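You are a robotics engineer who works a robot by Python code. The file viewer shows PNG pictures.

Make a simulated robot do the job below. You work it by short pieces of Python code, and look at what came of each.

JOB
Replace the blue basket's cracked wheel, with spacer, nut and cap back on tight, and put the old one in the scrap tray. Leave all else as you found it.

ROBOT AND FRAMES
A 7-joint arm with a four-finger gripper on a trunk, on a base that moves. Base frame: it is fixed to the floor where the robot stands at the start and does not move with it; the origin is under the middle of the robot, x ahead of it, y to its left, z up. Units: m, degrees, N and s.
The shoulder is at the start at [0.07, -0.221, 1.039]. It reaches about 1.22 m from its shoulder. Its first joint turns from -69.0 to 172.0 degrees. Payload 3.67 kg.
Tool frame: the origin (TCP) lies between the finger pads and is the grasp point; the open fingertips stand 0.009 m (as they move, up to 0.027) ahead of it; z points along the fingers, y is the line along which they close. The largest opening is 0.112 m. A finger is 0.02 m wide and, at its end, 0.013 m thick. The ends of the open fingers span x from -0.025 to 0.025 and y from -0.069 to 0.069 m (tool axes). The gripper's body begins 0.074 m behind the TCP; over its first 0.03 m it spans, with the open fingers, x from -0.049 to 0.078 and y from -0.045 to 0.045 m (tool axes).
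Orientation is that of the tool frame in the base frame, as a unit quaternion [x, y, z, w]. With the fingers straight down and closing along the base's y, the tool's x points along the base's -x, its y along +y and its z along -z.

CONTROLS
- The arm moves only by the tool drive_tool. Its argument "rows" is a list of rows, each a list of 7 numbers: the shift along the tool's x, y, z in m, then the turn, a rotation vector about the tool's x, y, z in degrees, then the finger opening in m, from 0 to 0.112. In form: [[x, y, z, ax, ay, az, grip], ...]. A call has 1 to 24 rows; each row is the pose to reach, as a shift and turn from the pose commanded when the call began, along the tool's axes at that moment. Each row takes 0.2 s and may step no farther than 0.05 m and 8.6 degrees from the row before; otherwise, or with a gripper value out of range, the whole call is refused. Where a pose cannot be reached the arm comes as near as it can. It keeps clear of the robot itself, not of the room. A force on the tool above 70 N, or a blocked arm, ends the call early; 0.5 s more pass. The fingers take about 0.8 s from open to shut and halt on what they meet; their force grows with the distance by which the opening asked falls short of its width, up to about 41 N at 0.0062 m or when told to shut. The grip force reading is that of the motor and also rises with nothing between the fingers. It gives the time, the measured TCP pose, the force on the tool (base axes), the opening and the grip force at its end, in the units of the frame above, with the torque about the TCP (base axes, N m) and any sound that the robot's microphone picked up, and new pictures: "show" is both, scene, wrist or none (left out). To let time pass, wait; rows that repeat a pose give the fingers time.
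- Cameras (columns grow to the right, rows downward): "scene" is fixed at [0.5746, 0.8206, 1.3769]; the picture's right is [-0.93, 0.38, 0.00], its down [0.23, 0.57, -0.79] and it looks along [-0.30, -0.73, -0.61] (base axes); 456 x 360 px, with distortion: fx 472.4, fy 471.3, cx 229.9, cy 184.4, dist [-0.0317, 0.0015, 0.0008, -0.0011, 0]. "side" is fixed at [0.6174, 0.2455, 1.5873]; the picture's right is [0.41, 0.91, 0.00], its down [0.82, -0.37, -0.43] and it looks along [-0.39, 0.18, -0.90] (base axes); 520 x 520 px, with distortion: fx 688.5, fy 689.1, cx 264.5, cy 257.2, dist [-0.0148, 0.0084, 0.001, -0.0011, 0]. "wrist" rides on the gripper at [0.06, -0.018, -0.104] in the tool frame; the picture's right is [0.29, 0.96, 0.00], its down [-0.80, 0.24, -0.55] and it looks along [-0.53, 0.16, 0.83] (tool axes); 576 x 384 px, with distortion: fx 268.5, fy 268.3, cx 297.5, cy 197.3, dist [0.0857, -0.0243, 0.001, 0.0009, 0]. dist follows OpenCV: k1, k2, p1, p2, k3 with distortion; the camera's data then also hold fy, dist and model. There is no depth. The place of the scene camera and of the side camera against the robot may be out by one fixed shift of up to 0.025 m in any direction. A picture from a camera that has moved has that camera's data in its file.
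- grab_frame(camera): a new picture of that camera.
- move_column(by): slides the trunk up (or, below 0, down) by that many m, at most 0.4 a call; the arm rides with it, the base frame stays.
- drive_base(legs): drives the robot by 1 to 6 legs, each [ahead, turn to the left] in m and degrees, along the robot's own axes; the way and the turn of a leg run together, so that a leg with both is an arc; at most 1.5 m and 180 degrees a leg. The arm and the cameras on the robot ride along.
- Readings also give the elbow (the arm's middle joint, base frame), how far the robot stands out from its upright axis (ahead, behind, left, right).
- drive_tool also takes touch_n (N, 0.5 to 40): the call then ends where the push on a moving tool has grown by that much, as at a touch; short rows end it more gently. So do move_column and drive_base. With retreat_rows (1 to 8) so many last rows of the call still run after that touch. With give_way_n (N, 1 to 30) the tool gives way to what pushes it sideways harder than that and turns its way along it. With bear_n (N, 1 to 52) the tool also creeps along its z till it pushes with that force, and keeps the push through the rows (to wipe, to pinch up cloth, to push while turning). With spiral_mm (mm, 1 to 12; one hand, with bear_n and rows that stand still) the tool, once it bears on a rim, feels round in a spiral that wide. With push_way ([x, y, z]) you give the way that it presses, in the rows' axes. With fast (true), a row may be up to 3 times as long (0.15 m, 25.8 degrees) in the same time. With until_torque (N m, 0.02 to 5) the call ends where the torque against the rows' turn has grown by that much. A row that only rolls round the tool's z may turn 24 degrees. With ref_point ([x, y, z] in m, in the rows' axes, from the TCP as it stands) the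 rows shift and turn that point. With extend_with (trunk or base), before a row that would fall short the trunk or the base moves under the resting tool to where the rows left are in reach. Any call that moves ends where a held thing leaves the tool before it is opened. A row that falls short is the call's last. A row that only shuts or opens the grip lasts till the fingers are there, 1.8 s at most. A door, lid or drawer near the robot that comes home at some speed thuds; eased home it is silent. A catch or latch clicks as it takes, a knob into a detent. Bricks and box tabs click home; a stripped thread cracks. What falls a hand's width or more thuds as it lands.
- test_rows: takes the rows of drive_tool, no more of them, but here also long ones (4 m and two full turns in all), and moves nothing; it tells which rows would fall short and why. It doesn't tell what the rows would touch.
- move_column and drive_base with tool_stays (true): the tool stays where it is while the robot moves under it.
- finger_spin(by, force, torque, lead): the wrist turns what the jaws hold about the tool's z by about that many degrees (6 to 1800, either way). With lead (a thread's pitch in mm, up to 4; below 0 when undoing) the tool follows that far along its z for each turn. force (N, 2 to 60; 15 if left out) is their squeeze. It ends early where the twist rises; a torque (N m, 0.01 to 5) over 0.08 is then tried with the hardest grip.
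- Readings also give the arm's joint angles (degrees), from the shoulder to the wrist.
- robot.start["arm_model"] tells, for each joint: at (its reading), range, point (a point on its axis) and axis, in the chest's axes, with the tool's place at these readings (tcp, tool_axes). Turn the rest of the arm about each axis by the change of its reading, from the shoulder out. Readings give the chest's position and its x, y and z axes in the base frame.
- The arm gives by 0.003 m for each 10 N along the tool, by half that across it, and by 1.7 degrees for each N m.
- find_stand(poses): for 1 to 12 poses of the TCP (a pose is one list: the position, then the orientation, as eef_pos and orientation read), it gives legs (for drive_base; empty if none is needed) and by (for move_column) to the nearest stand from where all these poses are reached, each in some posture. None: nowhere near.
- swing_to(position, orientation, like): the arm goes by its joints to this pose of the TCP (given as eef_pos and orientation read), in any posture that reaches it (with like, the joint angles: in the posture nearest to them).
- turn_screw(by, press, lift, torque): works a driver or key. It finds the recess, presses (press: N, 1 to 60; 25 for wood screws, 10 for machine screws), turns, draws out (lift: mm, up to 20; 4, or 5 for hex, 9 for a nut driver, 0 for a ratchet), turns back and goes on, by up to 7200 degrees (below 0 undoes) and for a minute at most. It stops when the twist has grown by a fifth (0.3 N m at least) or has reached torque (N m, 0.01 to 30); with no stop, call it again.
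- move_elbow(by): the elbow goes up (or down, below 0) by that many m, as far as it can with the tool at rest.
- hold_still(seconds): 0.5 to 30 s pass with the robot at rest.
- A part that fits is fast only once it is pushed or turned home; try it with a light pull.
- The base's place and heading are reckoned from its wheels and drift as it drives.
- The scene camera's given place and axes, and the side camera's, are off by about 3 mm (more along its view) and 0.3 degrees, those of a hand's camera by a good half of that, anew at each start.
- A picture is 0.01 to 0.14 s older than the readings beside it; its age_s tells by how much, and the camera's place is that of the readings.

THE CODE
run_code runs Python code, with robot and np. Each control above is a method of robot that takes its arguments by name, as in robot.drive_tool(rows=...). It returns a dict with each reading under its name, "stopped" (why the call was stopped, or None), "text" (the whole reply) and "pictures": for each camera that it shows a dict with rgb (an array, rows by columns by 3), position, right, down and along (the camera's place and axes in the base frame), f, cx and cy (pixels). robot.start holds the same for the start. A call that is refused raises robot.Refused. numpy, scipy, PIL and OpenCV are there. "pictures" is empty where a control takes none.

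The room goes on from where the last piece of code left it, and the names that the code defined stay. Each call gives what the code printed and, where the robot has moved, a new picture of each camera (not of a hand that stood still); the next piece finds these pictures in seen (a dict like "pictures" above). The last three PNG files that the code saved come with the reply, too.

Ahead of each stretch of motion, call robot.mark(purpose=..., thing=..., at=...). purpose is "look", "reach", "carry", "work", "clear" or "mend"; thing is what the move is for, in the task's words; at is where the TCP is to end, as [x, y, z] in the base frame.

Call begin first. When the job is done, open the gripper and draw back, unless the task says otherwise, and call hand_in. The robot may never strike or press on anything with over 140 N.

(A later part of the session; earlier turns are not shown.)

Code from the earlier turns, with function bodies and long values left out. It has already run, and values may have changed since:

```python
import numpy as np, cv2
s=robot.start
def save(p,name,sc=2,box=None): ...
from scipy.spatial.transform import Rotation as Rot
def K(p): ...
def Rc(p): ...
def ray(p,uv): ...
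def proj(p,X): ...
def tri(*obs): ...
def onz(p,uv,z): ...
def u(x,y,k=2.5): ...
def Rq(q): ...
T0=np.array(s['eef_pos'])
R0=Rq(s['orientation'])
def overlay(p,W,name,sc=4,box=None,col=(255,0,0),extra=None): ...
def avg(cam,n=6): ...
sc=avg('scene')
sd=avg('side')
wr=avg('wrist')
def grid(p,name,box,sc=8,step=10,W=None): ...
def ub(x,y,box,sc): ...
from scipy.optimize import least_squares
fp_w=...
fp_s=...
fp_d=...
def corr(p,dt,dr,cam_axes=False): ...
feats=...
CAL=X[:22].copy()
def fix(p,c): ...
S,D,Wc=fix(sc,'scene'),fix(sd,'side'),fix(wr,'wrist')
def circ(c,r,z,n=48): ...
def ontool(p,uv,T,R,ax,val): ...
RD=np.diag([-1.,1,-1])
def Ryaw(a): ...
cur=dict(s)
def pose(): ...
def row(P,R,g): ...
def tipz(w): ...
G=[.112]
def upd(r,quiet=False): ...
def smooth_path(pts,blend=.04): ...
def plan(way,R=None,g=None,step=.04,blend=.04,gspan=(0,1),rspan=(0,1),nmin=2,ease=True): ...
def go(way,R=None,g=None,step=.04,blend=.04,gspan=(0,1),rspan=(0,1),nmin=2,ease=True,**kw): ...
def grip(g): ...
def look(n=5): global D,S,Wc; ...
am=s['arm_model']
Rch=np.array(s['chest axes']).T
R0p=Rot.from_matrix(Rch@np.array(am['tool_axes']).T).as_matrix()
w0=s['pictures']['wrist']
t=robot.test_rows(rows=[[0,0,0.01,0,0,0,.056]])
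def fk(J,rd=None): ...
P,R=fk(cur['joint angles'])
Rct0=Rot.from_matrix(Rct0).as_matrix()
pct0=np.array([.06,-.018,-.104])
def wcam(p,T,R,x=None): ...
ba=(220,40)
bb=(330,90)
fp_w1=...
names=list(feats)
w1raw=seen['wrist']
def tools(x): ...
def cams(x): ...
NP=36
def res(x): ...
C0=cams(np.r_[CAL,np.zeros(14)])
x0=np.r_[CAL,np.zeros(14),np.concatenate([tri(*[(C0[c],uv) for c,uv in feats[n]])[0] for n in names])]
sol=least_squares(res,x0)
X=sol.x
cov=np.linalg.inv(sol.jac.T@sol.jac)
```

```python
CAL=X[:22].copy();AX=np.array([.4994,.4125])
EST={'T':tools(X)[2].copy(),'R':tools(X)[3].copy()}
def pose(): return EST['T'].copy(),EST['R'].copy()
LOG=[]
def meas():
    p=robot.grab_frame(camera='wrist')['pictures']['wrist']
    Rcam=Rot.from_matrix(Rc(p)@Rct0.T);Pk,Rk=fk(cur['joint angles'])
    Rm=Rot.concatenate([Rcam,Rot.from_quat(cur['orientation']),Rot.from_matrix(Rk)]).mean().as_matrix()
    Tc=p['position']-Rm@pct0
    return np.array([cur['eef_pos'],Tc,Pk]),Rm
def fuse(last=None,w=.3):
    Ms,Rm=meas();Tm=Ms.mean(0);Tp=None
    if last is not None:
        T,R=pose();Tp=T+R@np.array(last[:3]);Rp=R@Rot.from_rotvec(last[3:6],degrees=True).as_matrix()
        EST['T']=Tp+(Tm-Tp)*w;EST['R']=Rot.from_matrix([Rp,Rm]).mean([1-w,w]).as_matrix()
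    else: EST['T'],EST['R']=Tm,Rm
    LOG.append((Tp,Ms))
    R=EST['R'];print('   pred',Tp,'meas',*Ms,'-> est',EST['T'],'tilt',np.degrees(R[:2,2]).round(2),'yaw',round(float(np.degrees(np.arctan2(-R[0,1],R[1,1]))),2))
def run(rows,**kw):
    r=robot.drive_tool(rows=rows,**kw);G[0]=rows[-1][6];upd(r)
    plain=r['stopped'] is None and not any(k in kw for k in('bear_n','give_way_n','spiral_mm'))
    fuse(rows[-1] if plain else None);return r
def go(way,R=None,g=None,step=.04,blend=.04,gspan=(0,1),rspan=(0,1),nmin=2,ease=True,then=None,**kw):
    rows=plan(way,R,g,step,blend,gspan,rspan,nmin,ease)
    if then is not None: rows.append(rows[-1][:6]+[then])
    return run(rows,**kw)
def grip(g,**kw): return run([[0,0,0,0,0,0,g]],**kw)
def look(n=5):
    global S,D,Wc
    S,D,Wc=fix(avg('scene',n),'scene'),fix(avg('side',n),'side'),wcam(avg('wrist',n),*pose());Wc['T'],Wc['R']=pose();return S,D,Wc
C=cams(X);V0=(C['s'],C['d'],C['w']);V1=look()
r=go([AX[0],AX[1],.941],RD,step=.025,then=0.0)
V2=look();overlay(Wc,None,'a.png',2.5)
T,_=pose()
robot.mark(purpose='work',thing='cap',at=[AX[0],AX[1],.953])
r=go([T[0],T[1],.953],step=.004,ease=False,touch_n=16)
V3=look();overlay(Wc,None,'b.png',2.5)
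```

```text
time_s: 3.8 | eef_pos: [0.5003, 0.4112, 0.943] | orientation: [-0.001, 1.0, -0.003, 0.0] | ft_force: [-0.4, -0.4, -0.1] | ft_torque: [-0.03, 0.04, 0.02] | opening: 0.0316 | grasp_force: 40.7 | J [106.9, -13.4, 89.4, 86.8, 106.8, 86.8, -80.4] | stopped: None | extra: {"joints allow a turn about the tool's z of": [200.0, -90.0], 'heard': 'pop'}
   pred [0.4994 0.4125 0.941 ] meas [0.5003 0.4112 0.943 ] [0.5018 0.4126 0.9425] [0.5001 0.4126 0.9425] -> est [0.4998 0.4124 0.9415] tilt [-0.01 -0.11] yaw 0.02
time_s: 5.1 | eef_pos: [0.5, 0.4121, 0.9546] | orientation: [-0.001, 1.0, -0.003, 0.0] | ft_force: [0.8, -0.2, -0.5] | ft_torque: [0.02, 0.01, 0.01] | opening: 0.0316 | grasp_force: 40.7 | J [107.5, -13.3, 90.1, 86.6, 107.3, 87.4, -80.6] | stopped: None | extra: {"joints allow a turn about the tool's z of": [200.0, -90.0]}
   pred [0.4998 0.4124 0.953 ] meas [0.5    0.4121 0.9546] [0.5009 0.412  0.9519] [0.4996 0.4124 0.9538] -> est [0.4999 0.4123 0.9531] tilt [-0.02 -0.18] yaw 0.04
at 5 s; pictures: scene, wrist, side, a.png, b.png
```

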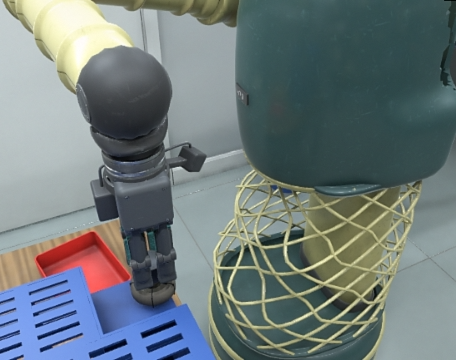

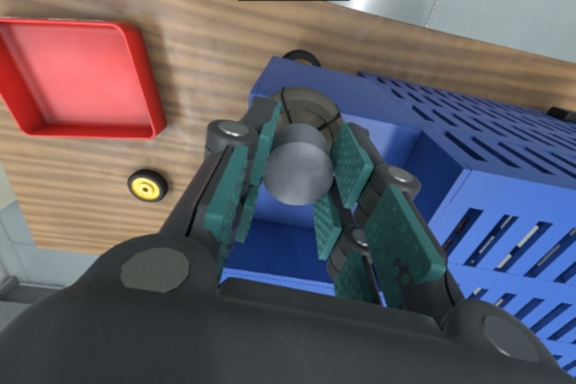

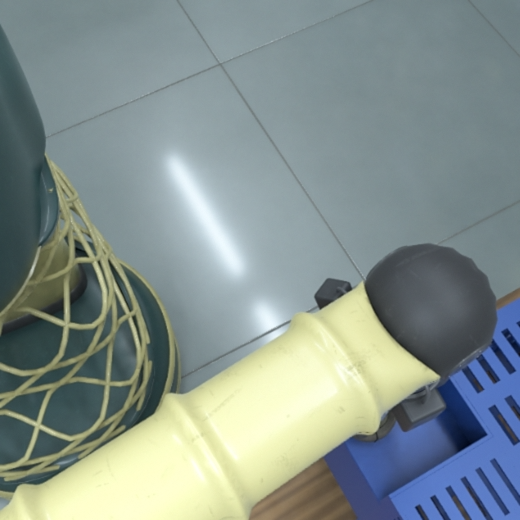

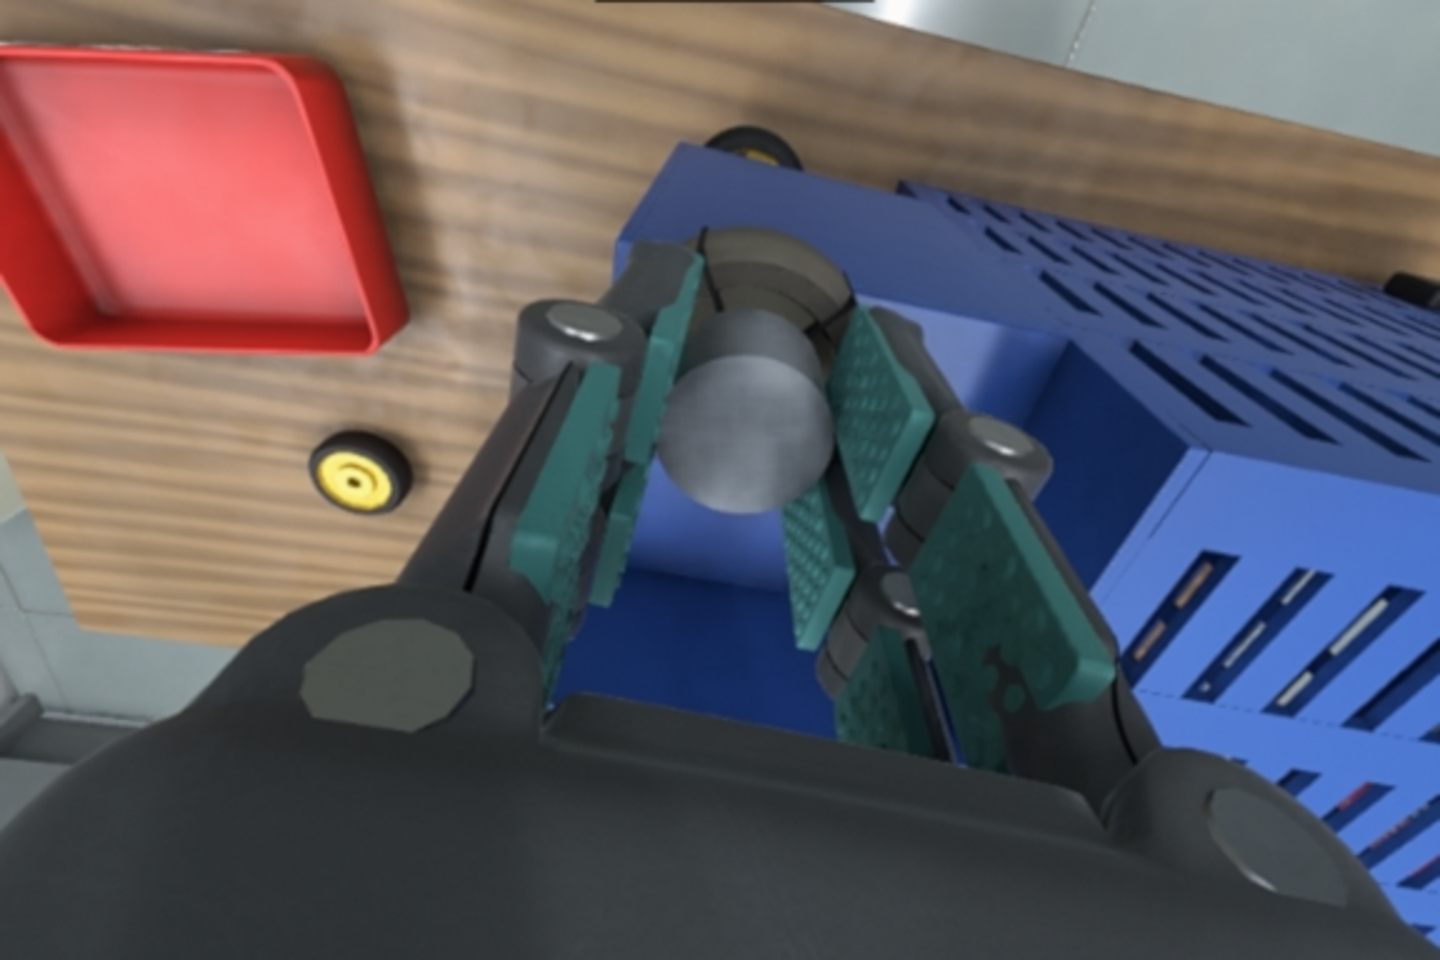

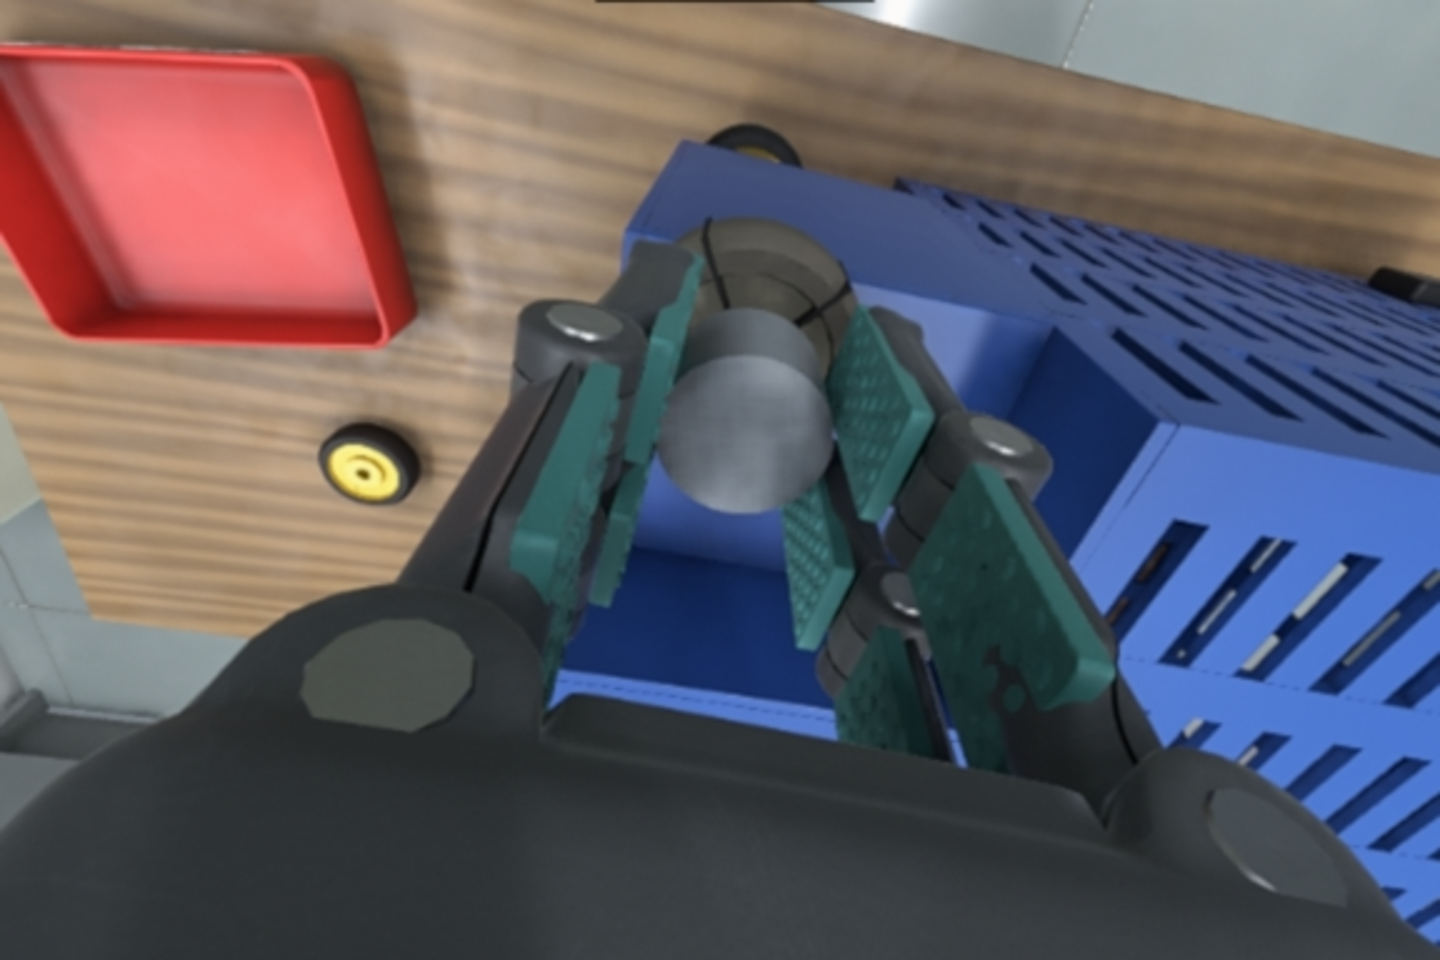

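```python
print('spare hole',tri((V0[2],ub(168,599,(140,110),6)),(V2[2],u(354,482)),(V3[2],u(363,473))))
print('tray corner rim',tri((V0[2],ub(213,430,(140,110),6)),(V2[2],u(372,351))))
print('tray rim far',tri((V0[0],u(89,645)),(V2[2],u(43,343)),(V1[2],u(110,310))))
print('tray rim near',tri((V0[0],u(328,696)),(V2[2],u(285,62)),(V1[2],u(338,58))))
print('table far corner',tri((V2[2],u(78,628)),(V1[2],u(124,586))))
for z in(.66,.664,.668):
    print(z,'front edge',[onz(V0[1],q,z)[:2] for q in(u(260,1297),u(800,998),u(1298,720))],[onz(V2[2],u(*q),z)[:2] for q in((840,3),(1438,156))],[onz(V0[2],u(*q),z)[:2] for q in((86,128),(700,270),(1133,362))])
print('cap in tool',[ontool(V2[2],u(746,434),V2[2]['T'],V2[2]['R'],2,z) for z in(.007,.008,.009)])
grid(V2[2],'a.png',(110,160,180,220),14)
grid(V2[0],'b.png',(110,230,200,320),10,W=np.r_[circ(AX,.017,.9336),circ(AX,.029,.896)])
```

```text
spare hole (array([0.7436, 0.2217, 0.6714]), [0.0005048176672959811, 0.0004947625836378011, 6.51982220731485e-05])
tray corner rim (array([0.6272, 0.2481, 0.7079]), [0.0010753295151007133, 0.0010753295151009028])
tray rim far (array([0.6722, 0.094 , 0.7046]), [0.00011190784757580957, 0.0008620385053987016, 0.0007958762526301726])
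tray rim near (array([0.5087, 0.216 , 0.7046]), [0.0019819282240153926, 0.0012992138501919052, 0.0007425702947480023])
table far corner (array([0.9648, 0.0119, 0.645 ]), [0.0001407143868343496, 0.00014071438683447662])
0.66 front edge [array([0.4461, 0.0999]), array([0.4227, 0.4165]), array([0.3971, 0.7555])] [array([0.4188, 0.4325]), array([0.3976, 0.7356])] [array([ 0.4549, -0.0122]), array([0.4192, 0.4287]), array([0.391 , 0.8155])]
0.664 front edge [array([0.4468, 0.1006]), array([0.4235, 0.4157]), array([0.398 , 0.7533])] [array([0.4191, 0.4322]), array([0.3981, 0.732 ])] [array([ 0.4536, -0.0092]), array([0.4181, 0.4287]), array([0.39  , 0.8127])]
0.668 front edge [array([0.4474, 0.1012]), array([0.4243, 0.415 ]), array([0.3989, 0.7511])] [array([0.4193, 0.4318]), array([0.3985, 0.7285])] [array([ 0.4522, -0.0061]), array([0.417 , 0.4286]), array([0.3891, 0.8099])]
cap in tool [array([ 0.0017, -0.0003,  0.007 ]), array([ 0.0012, -0.0001,  0.008 ]), array([0.0007, 0.    , 0.009 ])]
at 5 s; pictures: a.png, b.png
```

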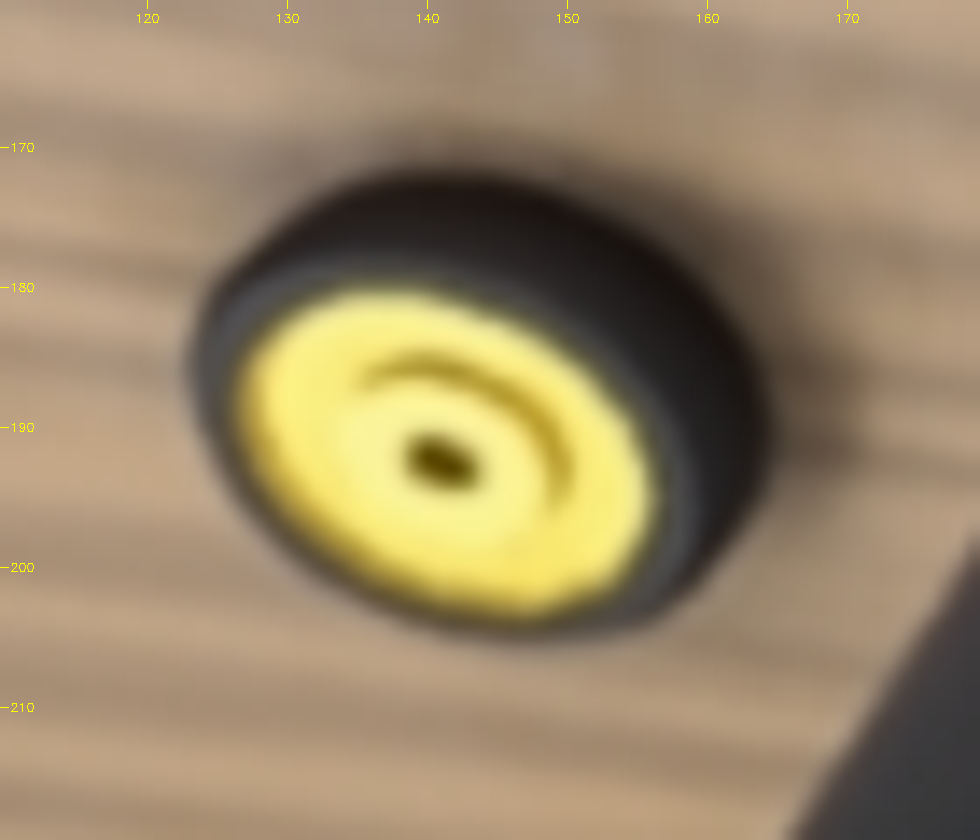

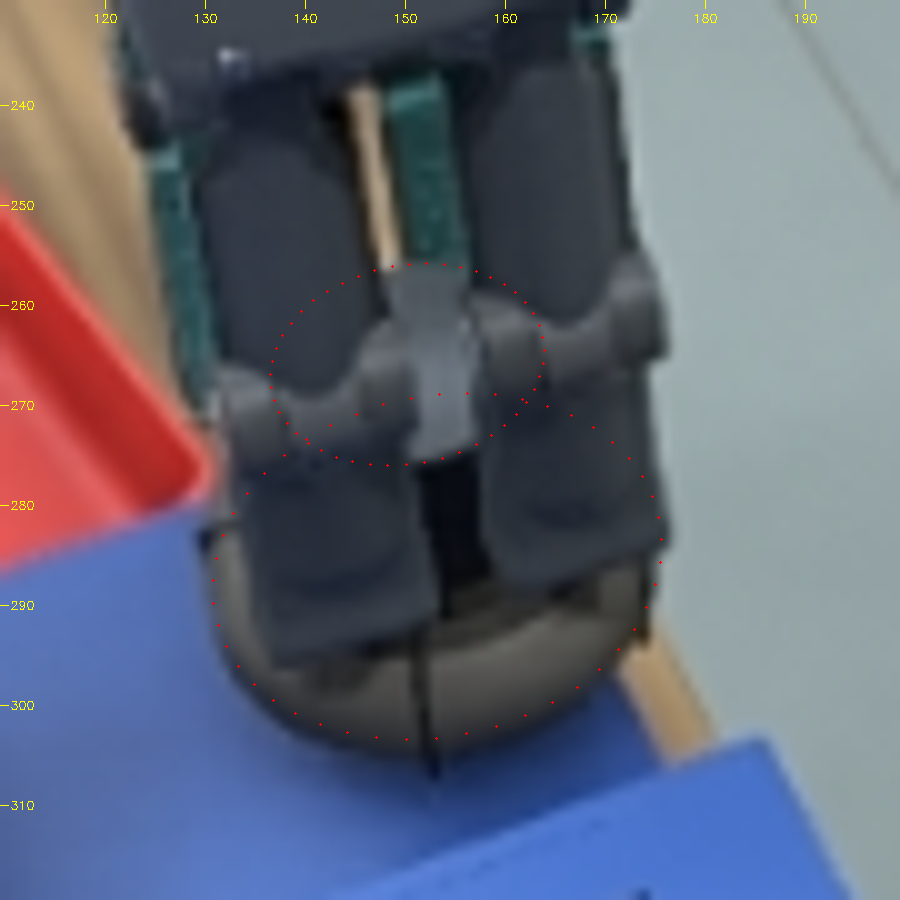

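```python
CAPXY=np.array([.59,.308])
robot.mark(purpose='carry',thing='cap',at=[*CAPXY,.695])
T,_=pose()
r=go([[T[0],T[1],1.0],[*CAPXY,1.0],[*CAPXY,.712]],RD,blend=[.025,.06],step=.045)
V4=look()
r=go([*CAPXY,.675],RD,step=.004,ease=False,touch_n=3)
V5=look();overlay(Wc,None,'a.png',2.5)
grid(S,'b.png',(115,240,195,320),10);grid(D,'c.png',(325,365,415,455),10)
```

```text
time_s: 8.1 | eef_pos: [0.589, 0.3078, 0.7101] | orientation: [-0.001, 1.0, 0.001, 0.0] | ft_force: [0.0, -0.1, 0.0] | ft_torque: [-0.02, 0.01, 0.0] | opening: 0.0311 | grasp_force: 40.6 | J [92.3, -3.1, 75.5, 91.6, 92.0, 75.3, -85.9] | stopped: None | extra: {"joints allow a turn about the tool's z of": [260.0, -80.0]}
   pred [0.59  0.308 0.712] meas [0.589  0.3078 0.7101] [0.5904 0.3085 0.7085] [0.5899 0.3083 0.7099] -> est [0.5899 0.3081 0.7113] tilt [-0.    0.01] yaw 0.03
time_s: 9.9 | eef_pos: [0.5898, 0.308, 0.6928] | orientation: [-0.001, 1.0, 0.001, 0.0] | ft_force: [-1.0, 0.0, 1.4] | ft_torque: [0.0, -0.03, 0.02] | opening: 0.0311 | grasp_force: 40.8 | J [91.4, -3.3, 74.5, 91.2, 91.1, 74.4, -85.8] | stopped: stopped in row 7: the force on the tool changed by as much as was asked; the commanded pose now lies on the row's line, as far along as the tool got | extra: {"joints allow a turn about the tool's z of": [260.0, -80.0], 'stopped in row 7': "the force on the tool changed by as much as was asked; the commanded pose now lies on the row's line, as far along as the tool got"}
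   pred None meas [0.5898 0.308  0.6928] [0.5908 0.308  0.6909] [0.5901 0.3075 0.6933] -> est [0.5902 0.3078 0.6923] tilt [0.01 0.04] yaw 0.04
at 10 s; pictures: scene, wrist, side, a.png, b.png, c.png
```

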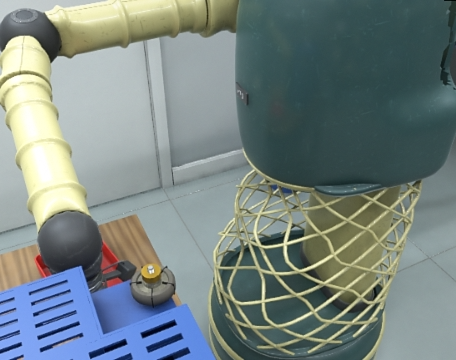

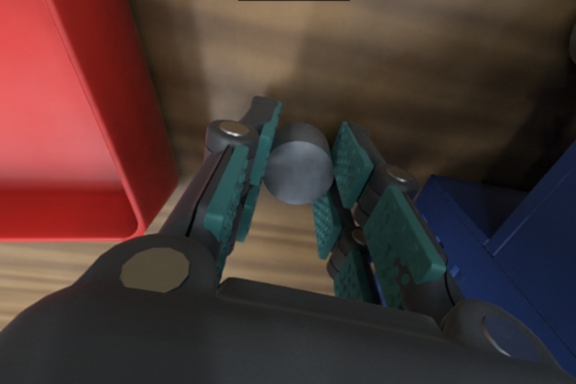

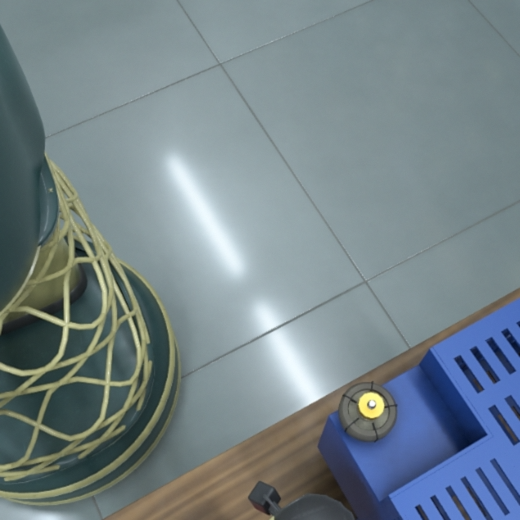

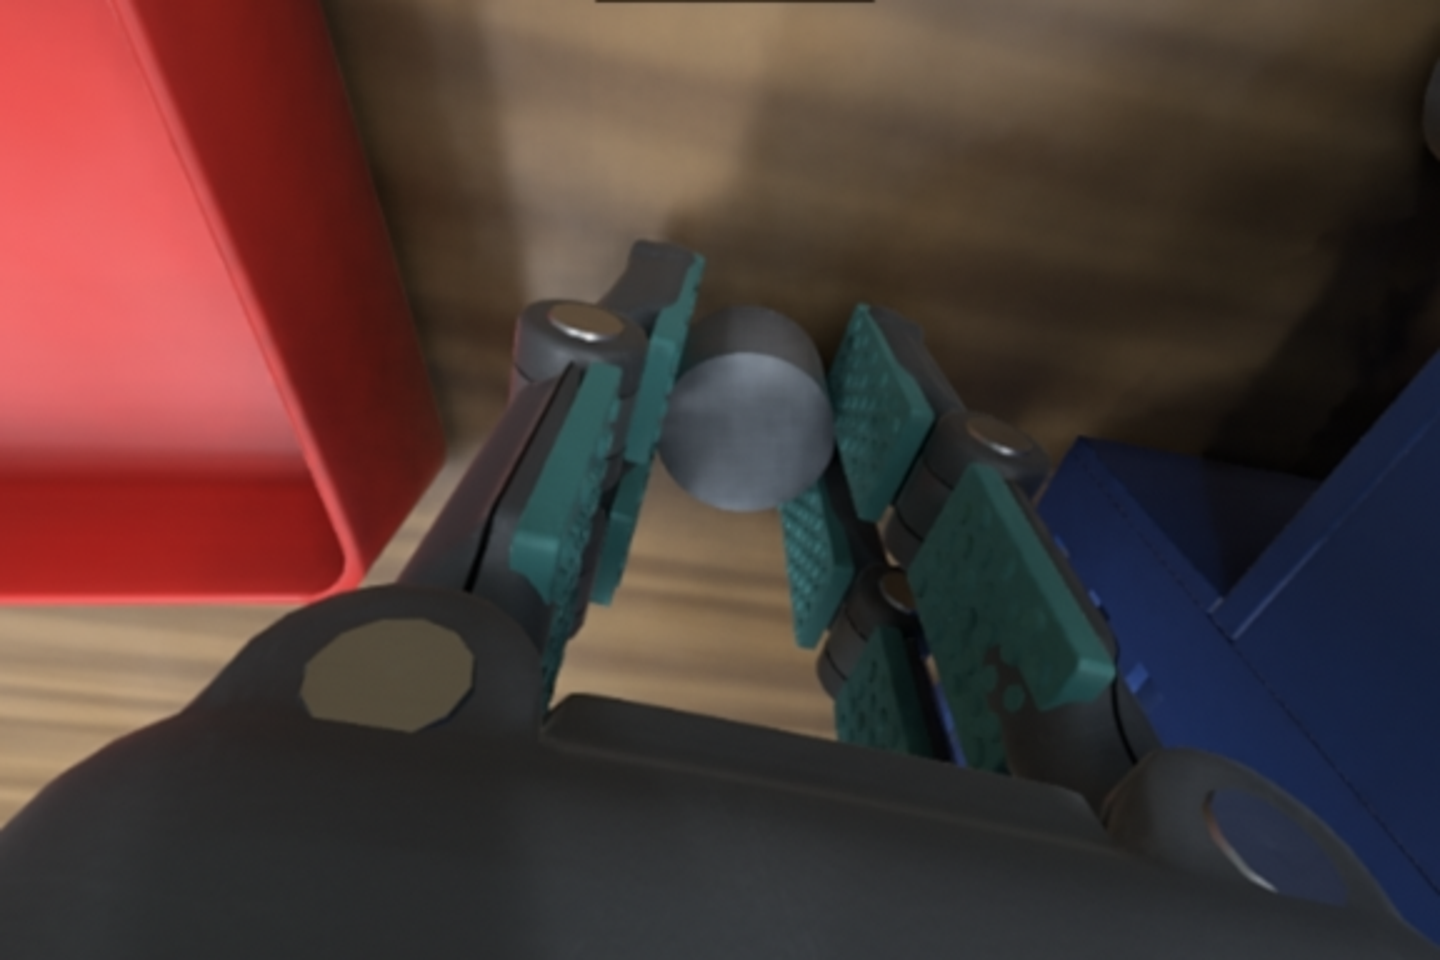

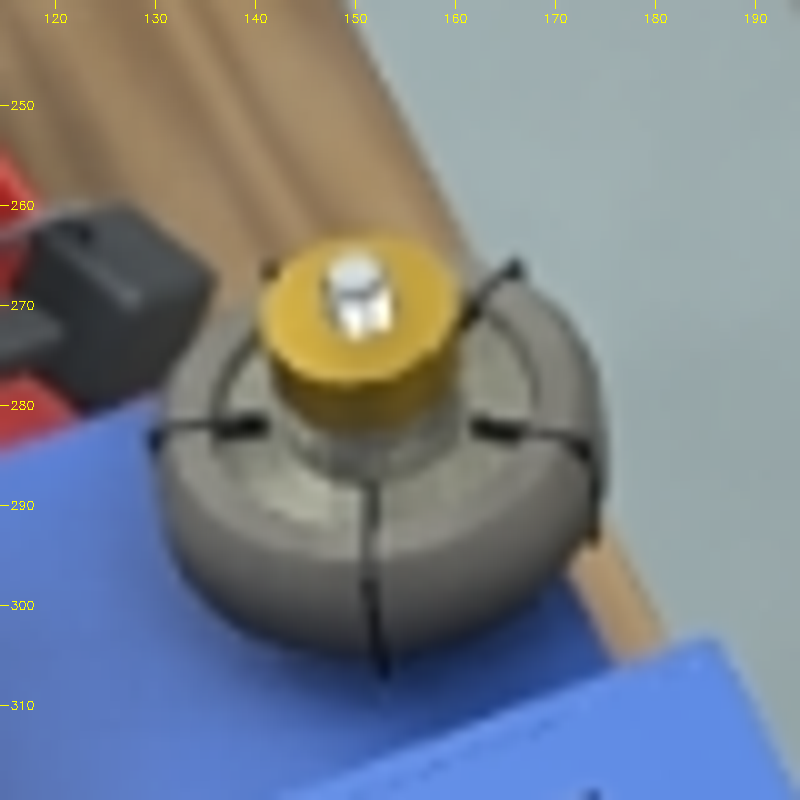

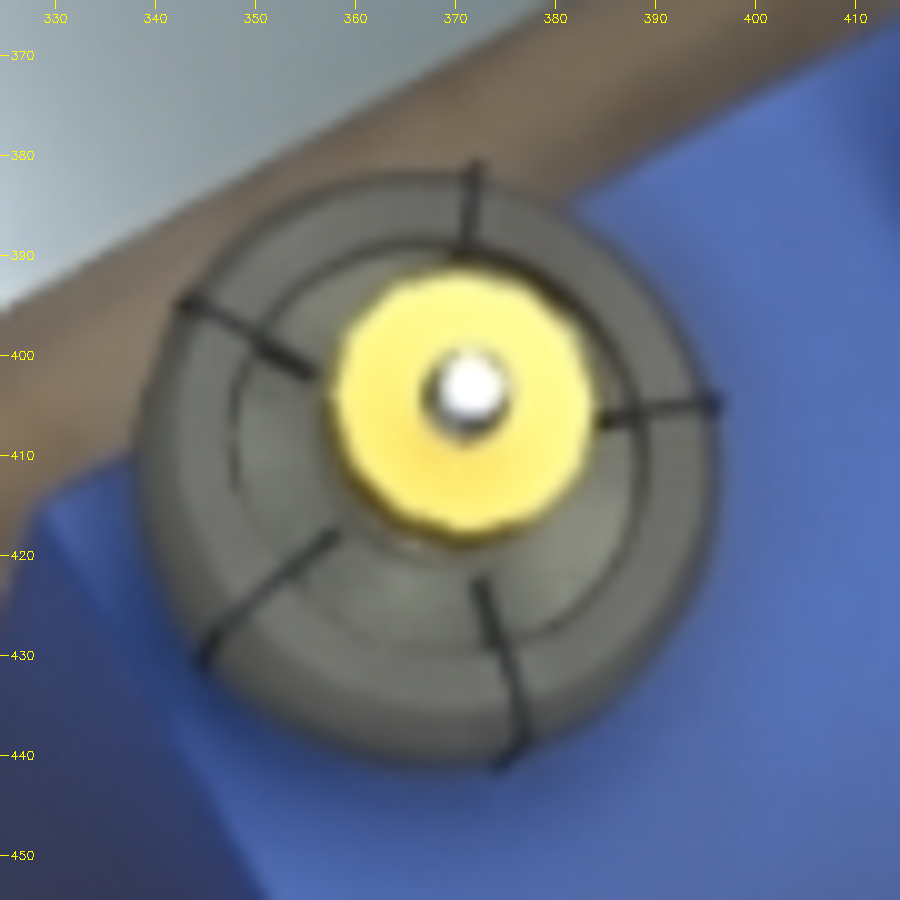

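```python
CAP_T=pose()[0]
S,D,Wc=look(12);V5=(S,D,Wc)
b1=(115,240);b2=(325,365)
print('axle top',tri((S,ub(355,272,b1,10)),(D,ub(472,384,b2,10))))
print('nut top',tri((S,ub(360,307,b1,10)),(D,ub(465,401,b2,10))))
print('cap top',tri((V0[0],feats['cap'][0][1]),(V0[1],feats['cap'][1][1])))
print('hub rim',tri((S,ub(377,408,b1,10)),(D,ub(438,447,b2,10))))
for z in np.arange(.88,.936,.004): print(round(z,3),proj(S,[*AX,z])[0],proj(D,[*AX,z])[0])
M=np.r_[circ(AX,.0127,.9235,24),circ(AX,.0127,.9135,24),circ(AX,.0035,.931,12)]
grid(S,'b.png',(132,256,172,296),22,5,W=M);grid(S,'a.png',(132,256,172,296),22,5);grid(D,'c.png',(348,383,394,429),20,5,W=M)
```

```text
axle top (array([0.4996, 0.4122, 0.9316]), [0.000216875544329779, 0.0002168755443297613])
nut top (array([0.4997, 0.4124, 0.9253]), [0.00015340003538957074, 0.0001534000353896409])
cap top (array([0.4996, 0.4124, 0.9337]), [0.00013952773322303415, 0.00013952773322306033])
hub rim (array([0.4996, 0.4124, 0.906 ]), [7.883916566372991e-05, 7.883916566373994e-05])
0.88 [154.5433 293.4789] [364.9694 414.977 ]
0.884 [154.2407 291.511 ] [365.4839 414.0942]
0.888 [153.9357 289.5272] [366.0037 413.2022]
0.892 [153.6283 287.5275] [366.5289 412.301 ]
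0.896 [153.3186 285.5117] [367.0595 411.3903]
0.9 [153.0064 283.4794] [367.5958 410.4702]
0.904 [152.6917 281.4306] [368.1376 409.5403]
0.908 [152.3746 279.365 ] [368.6852 408.6005]
0.912 [152.0549 277.2824] [369.2386 407.6507]
0.916 [151.7327 275.1827] [369.7979 406.6908]
0.92 [151.408  273.0657] [370.3632 405.7205]
0.924 [151.0806 270.931 ] [370.9347 404.7397]
0.928 [150.7507 268.7786] [371.5123 403.7482]
0.932 [150.418  266.6081] [372.0963 402.7459]
0.936 [150.0827 264.4195] [372.6866 401.7325]
at 10 s; pictures: b.png, a.png, c.png
```

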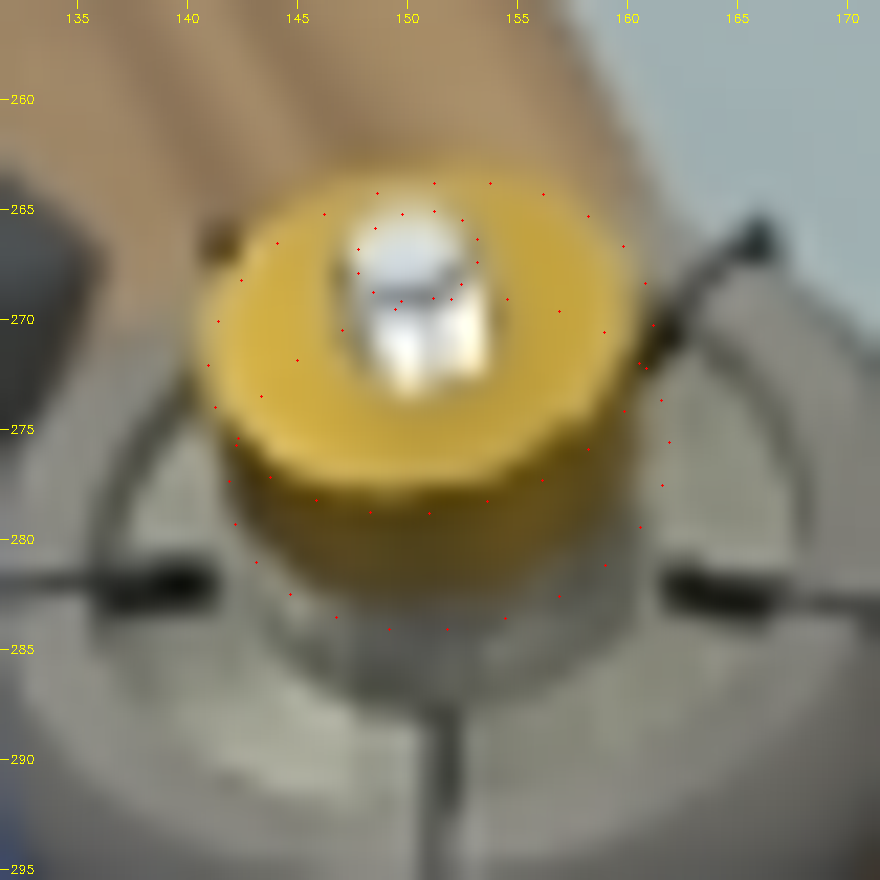

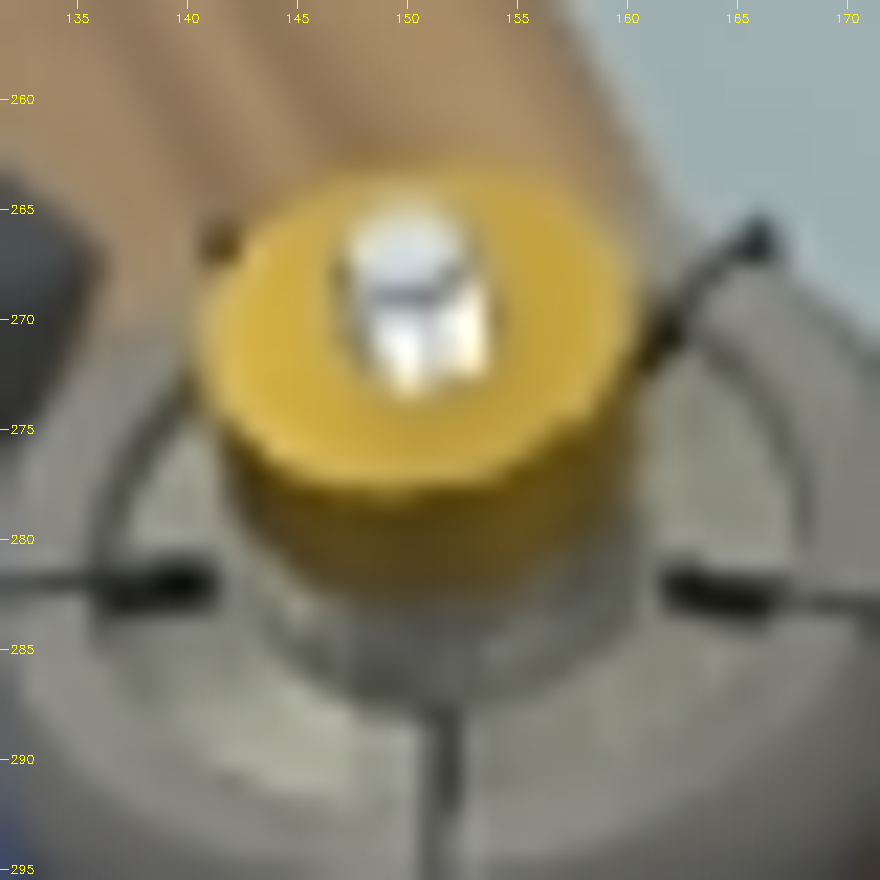

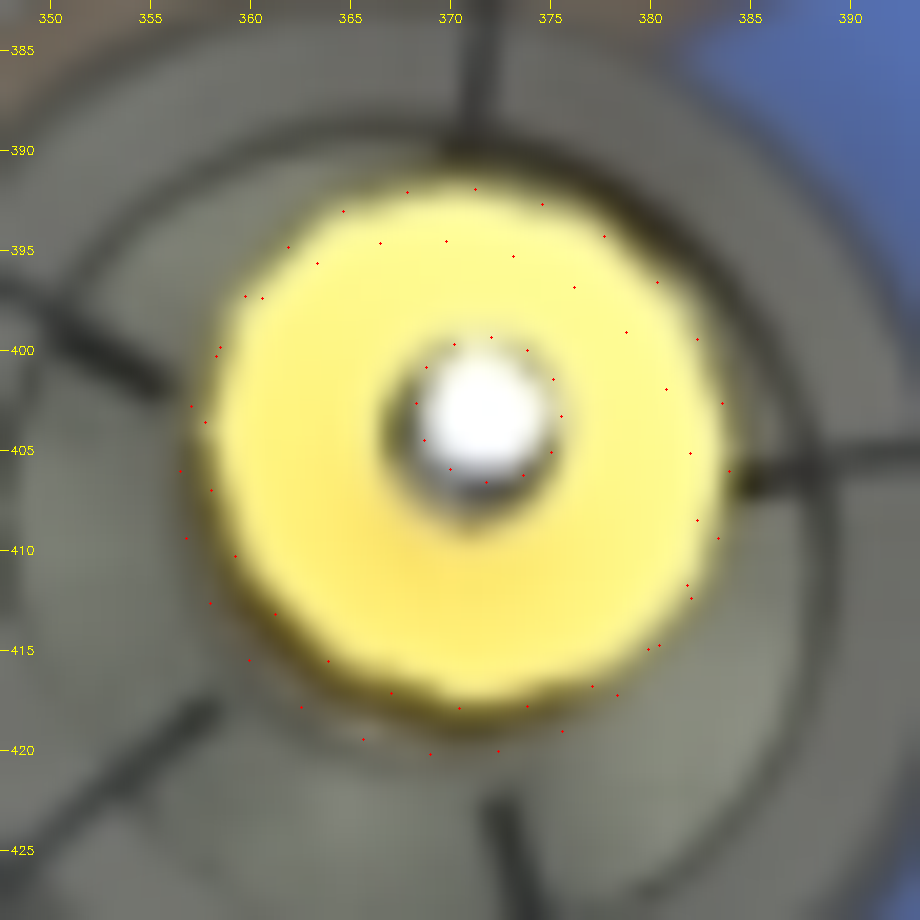

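```python
AX=np.array([.4995,.4124])
def run(rows,**kw):
    r=robot.drive_tool(rows=rows,**kw);G[0]=rows[-1][6];upd(r)
    plain=r['stopped'] is None and not any(k in kw for k in('bear_n','give_way_n','spiral_mm'))
    d=np.linalg.norm(rows[-1][:3])
    fuse(rows[-1] if plain else None,w=.8 if d>.04 else .5);return r
def upd(r,quiet=False):
    for k in r:
        if k!='pictures': cur[k]=r[k]
    if not quiet: print('t',r['time_s'],'F',r['ft_force'],'M',r['ft_torque'],'open',r['opening'],'grip',r['grasp_force'],'J7',r['joint angles'][6],'| stopped:',r['stopped'], '|',{k:v for k,v in r.items() if k not in s and not k.startswith('stopped') and not k.startswith('joints allow')})
    return r
def release_go(g1,way,R=None,g=None,nopen=2,**kw):
    G[0]=g1
    rows=[[0,0,0,0,0,0,g1]]+plan(way,R,g,**kw)
    return run(rows)
robot.mark(purpose='clear',thing='cap',at=[*CAPXY,.74])
r=grip(.046)
V6=look()
robot.mark(purpose='reach',thing='nut',at=[*AX,.943])
T,_=pose()
r=go([[T[0],T[1],1.0],[*AX,1.0],[*AX,.968]],RD,.044,blend=[.06,.025],step=.045)
V7=look()
M=np.r_[circ(AX,.012,.9253,24),circ(AX,.012,.9153,24),circ(AX,.003,.9316,12)]
grid(Wc,'a.png',(240,80,370,210),8,W=M)
grid(V6[2],'b.png',(240,100,370,230),5)
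```

```text
t 10.6 F [-0.7, -0.1, 0.2] M [-0.01, -0.03, 0.05] open 0.0464 grip 0.1 J7 -85.9 | stopped: None | {'mean force': [-0.09, 0.28, 0.47]}
   pred [0.5902 0.3078 0.6923] meas [0.5899 0.3079 0.6925] [0.591  0.308  0.6906] [0.5902 0.3075 0.6933] -> est [0.5903 0.3078 0.6922] tilt [0.01 0.04] yaw 0.06
t 13.6 F [-1.3, 0.0, 0.3] M [0.02, 0.03, 0.0] open 0.0433 grip 0.2 J7 -80.9 | stopped: None | {}
   pred [0.4995 0.4124 0.968 ] meas [0.4991 0.4132 0.9675] [0.5006 0.4132 0.9688] [0.4984 0.4132 0.9696] -> est [0.4994 0.413  0.9685] tilt [0.   0.05] yaw 0.04
at 14 s; pictures: scene, wrist, side, a.png, b.png
```

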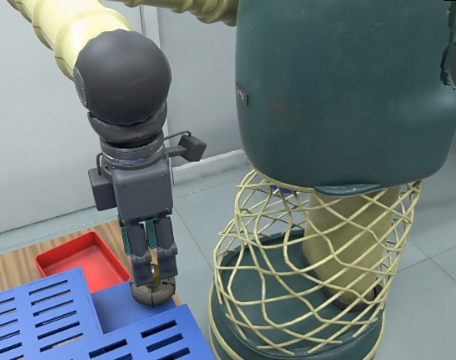

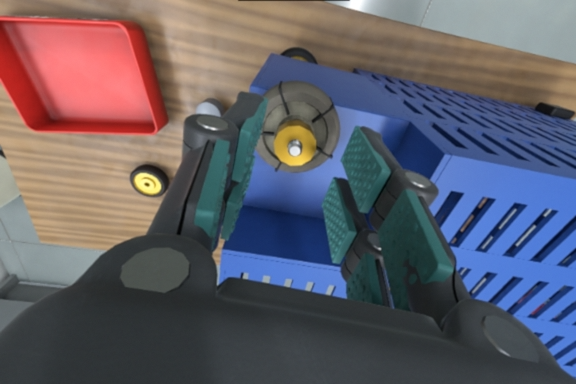

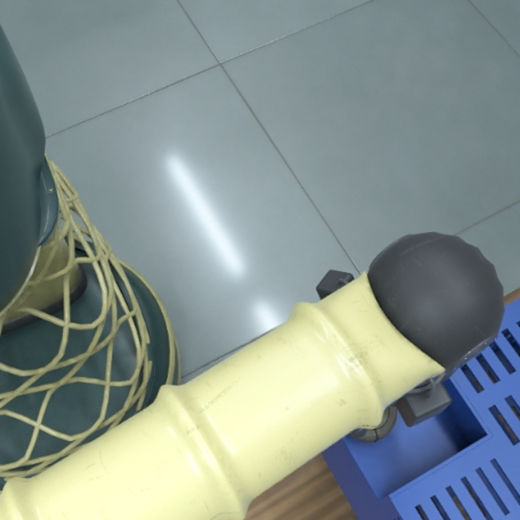

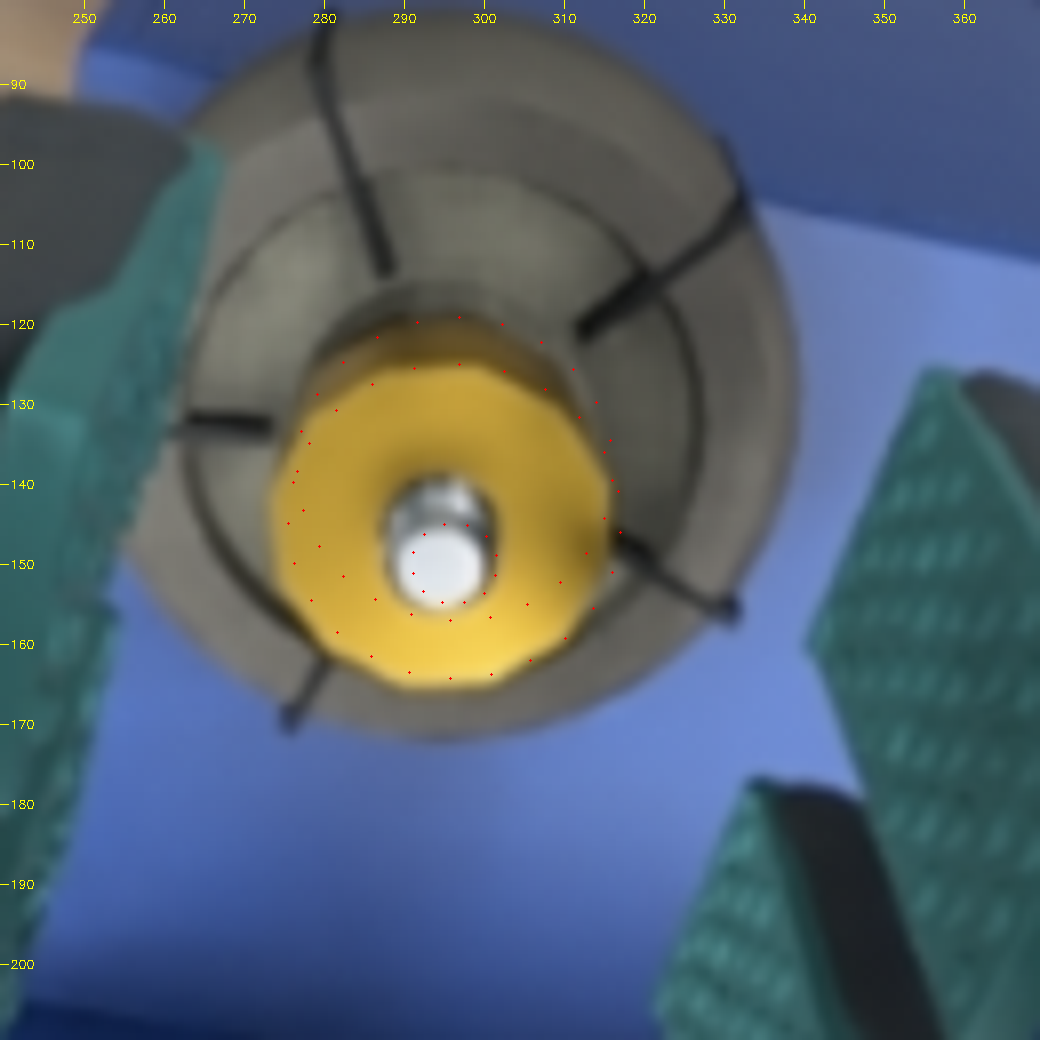

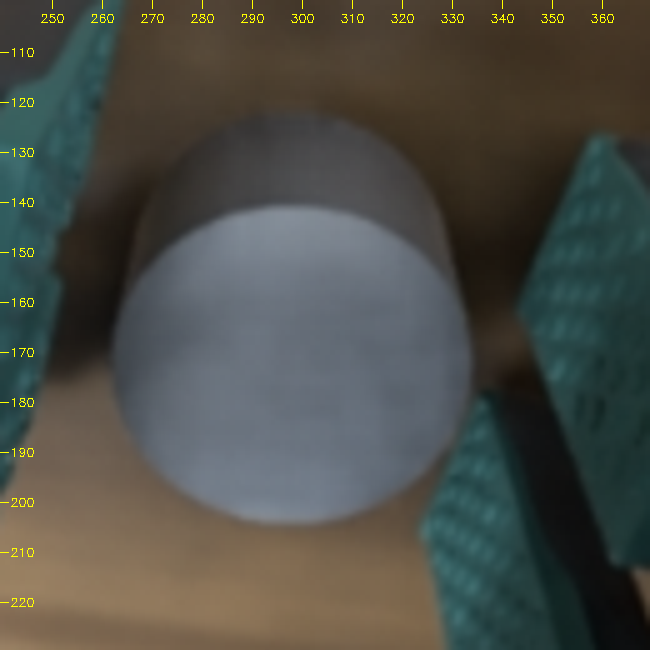

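```python
n=onz(Wc,(294.5,144.8),.9253);print(n,onz(Wc,(294.4,150.3),.9316))
r=go([n[0],n[1],.9425],RD,.036,step=.015)
V8=look();T8=pose()[0]
M=np.r_[circ(n,.012,.9253,24),circ(n,.003,.9316,12)]
grid(Wc,'a.png',(240,90,370,220),7,W=M)
robot.mark(purpose='work',thing='nut',at=[n[0],n[1],.945])
r=robot.finger_spin(by=-720,force=25,torque=1.0,lead=-1.5);upd(r);print(r['text']);fuse()
V9=look()
grid(Wc,'b.png',(240,90,370,220),7,W=M)
grid(S,'c.png',(115,240,195,320),10)
```

```text
[0.4994 0.4112 0.9253] [0.5    0.4114 0.9316]
t 14.4 F [-0.7, 0.4, -0.1] M [0.0, -0.02, 0.03] open 0.0365 grip 0.1 J7 -80.3 | stopped: None | {}
   pred [0.4994 0.4112 0.9425] meas [0.4982 0.4124 0.9409] [0.4985 0.4113 0.9408] [0.4966 0.412  0.9423] -> est [0.4986 0.4116 0.9419] tilt [-0.04  0.02] yaw 0.07
t 47.8 F [-0.9, -0.6, -0.8] M [0.01, -0.01, -0.02] open 0.0344 grip 0.0 J7 -79.5 | stopped: None | {'mean force': [-0.08, -0.17, 0.24], 'fingers rolled': -720.0, 'strokes': 5}
time_s: 47.8
eef_pos: [0.5028, 0.4103, 0.9455]
orientation: [0.003, 1.0, 0.004, 0.005]
ft_force: [-0.9, -0.6, -0.8]
mean force: [-0.08, -0.17, 0.24]
ft_torque: [0.01, -0.01, -0.02]
opening: 0.0344
grasp_force: 0.0
joint angles: [106.2, -12.8, 90.3, 87.7, 105.1, 87.0, -79.5]
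elbow: [0.5489, -0.0669, 1.1774]
trunk travel left (down, up): [-0.487, 0.353]
robot x, y, heading: [-0.0023, 0.0011, -0.1]
stands out: [0.631, 0.28, 0.454, 0.302]
chest position: [-0.0011, -0.0001, 1.0398]
chest axes: [[1.0, 0.0, -0.0002], [0.0, 1.0, 0.0], [0.0002, 0.0, 1.0]]
fingers rolled: -720.0
strokes: 5
   pred None meas [0.5028 0.4103 0.9455] [0.5021 0.4101 0.945 ] [0.5006 0.4098 0.9459] -> est [0.5018 0.4101 0.9455] tilt [0.64 0.5 ] yaw -0.31
at 48 s; pictures: scene, wrist, side, a.png, b.png, c.png
```

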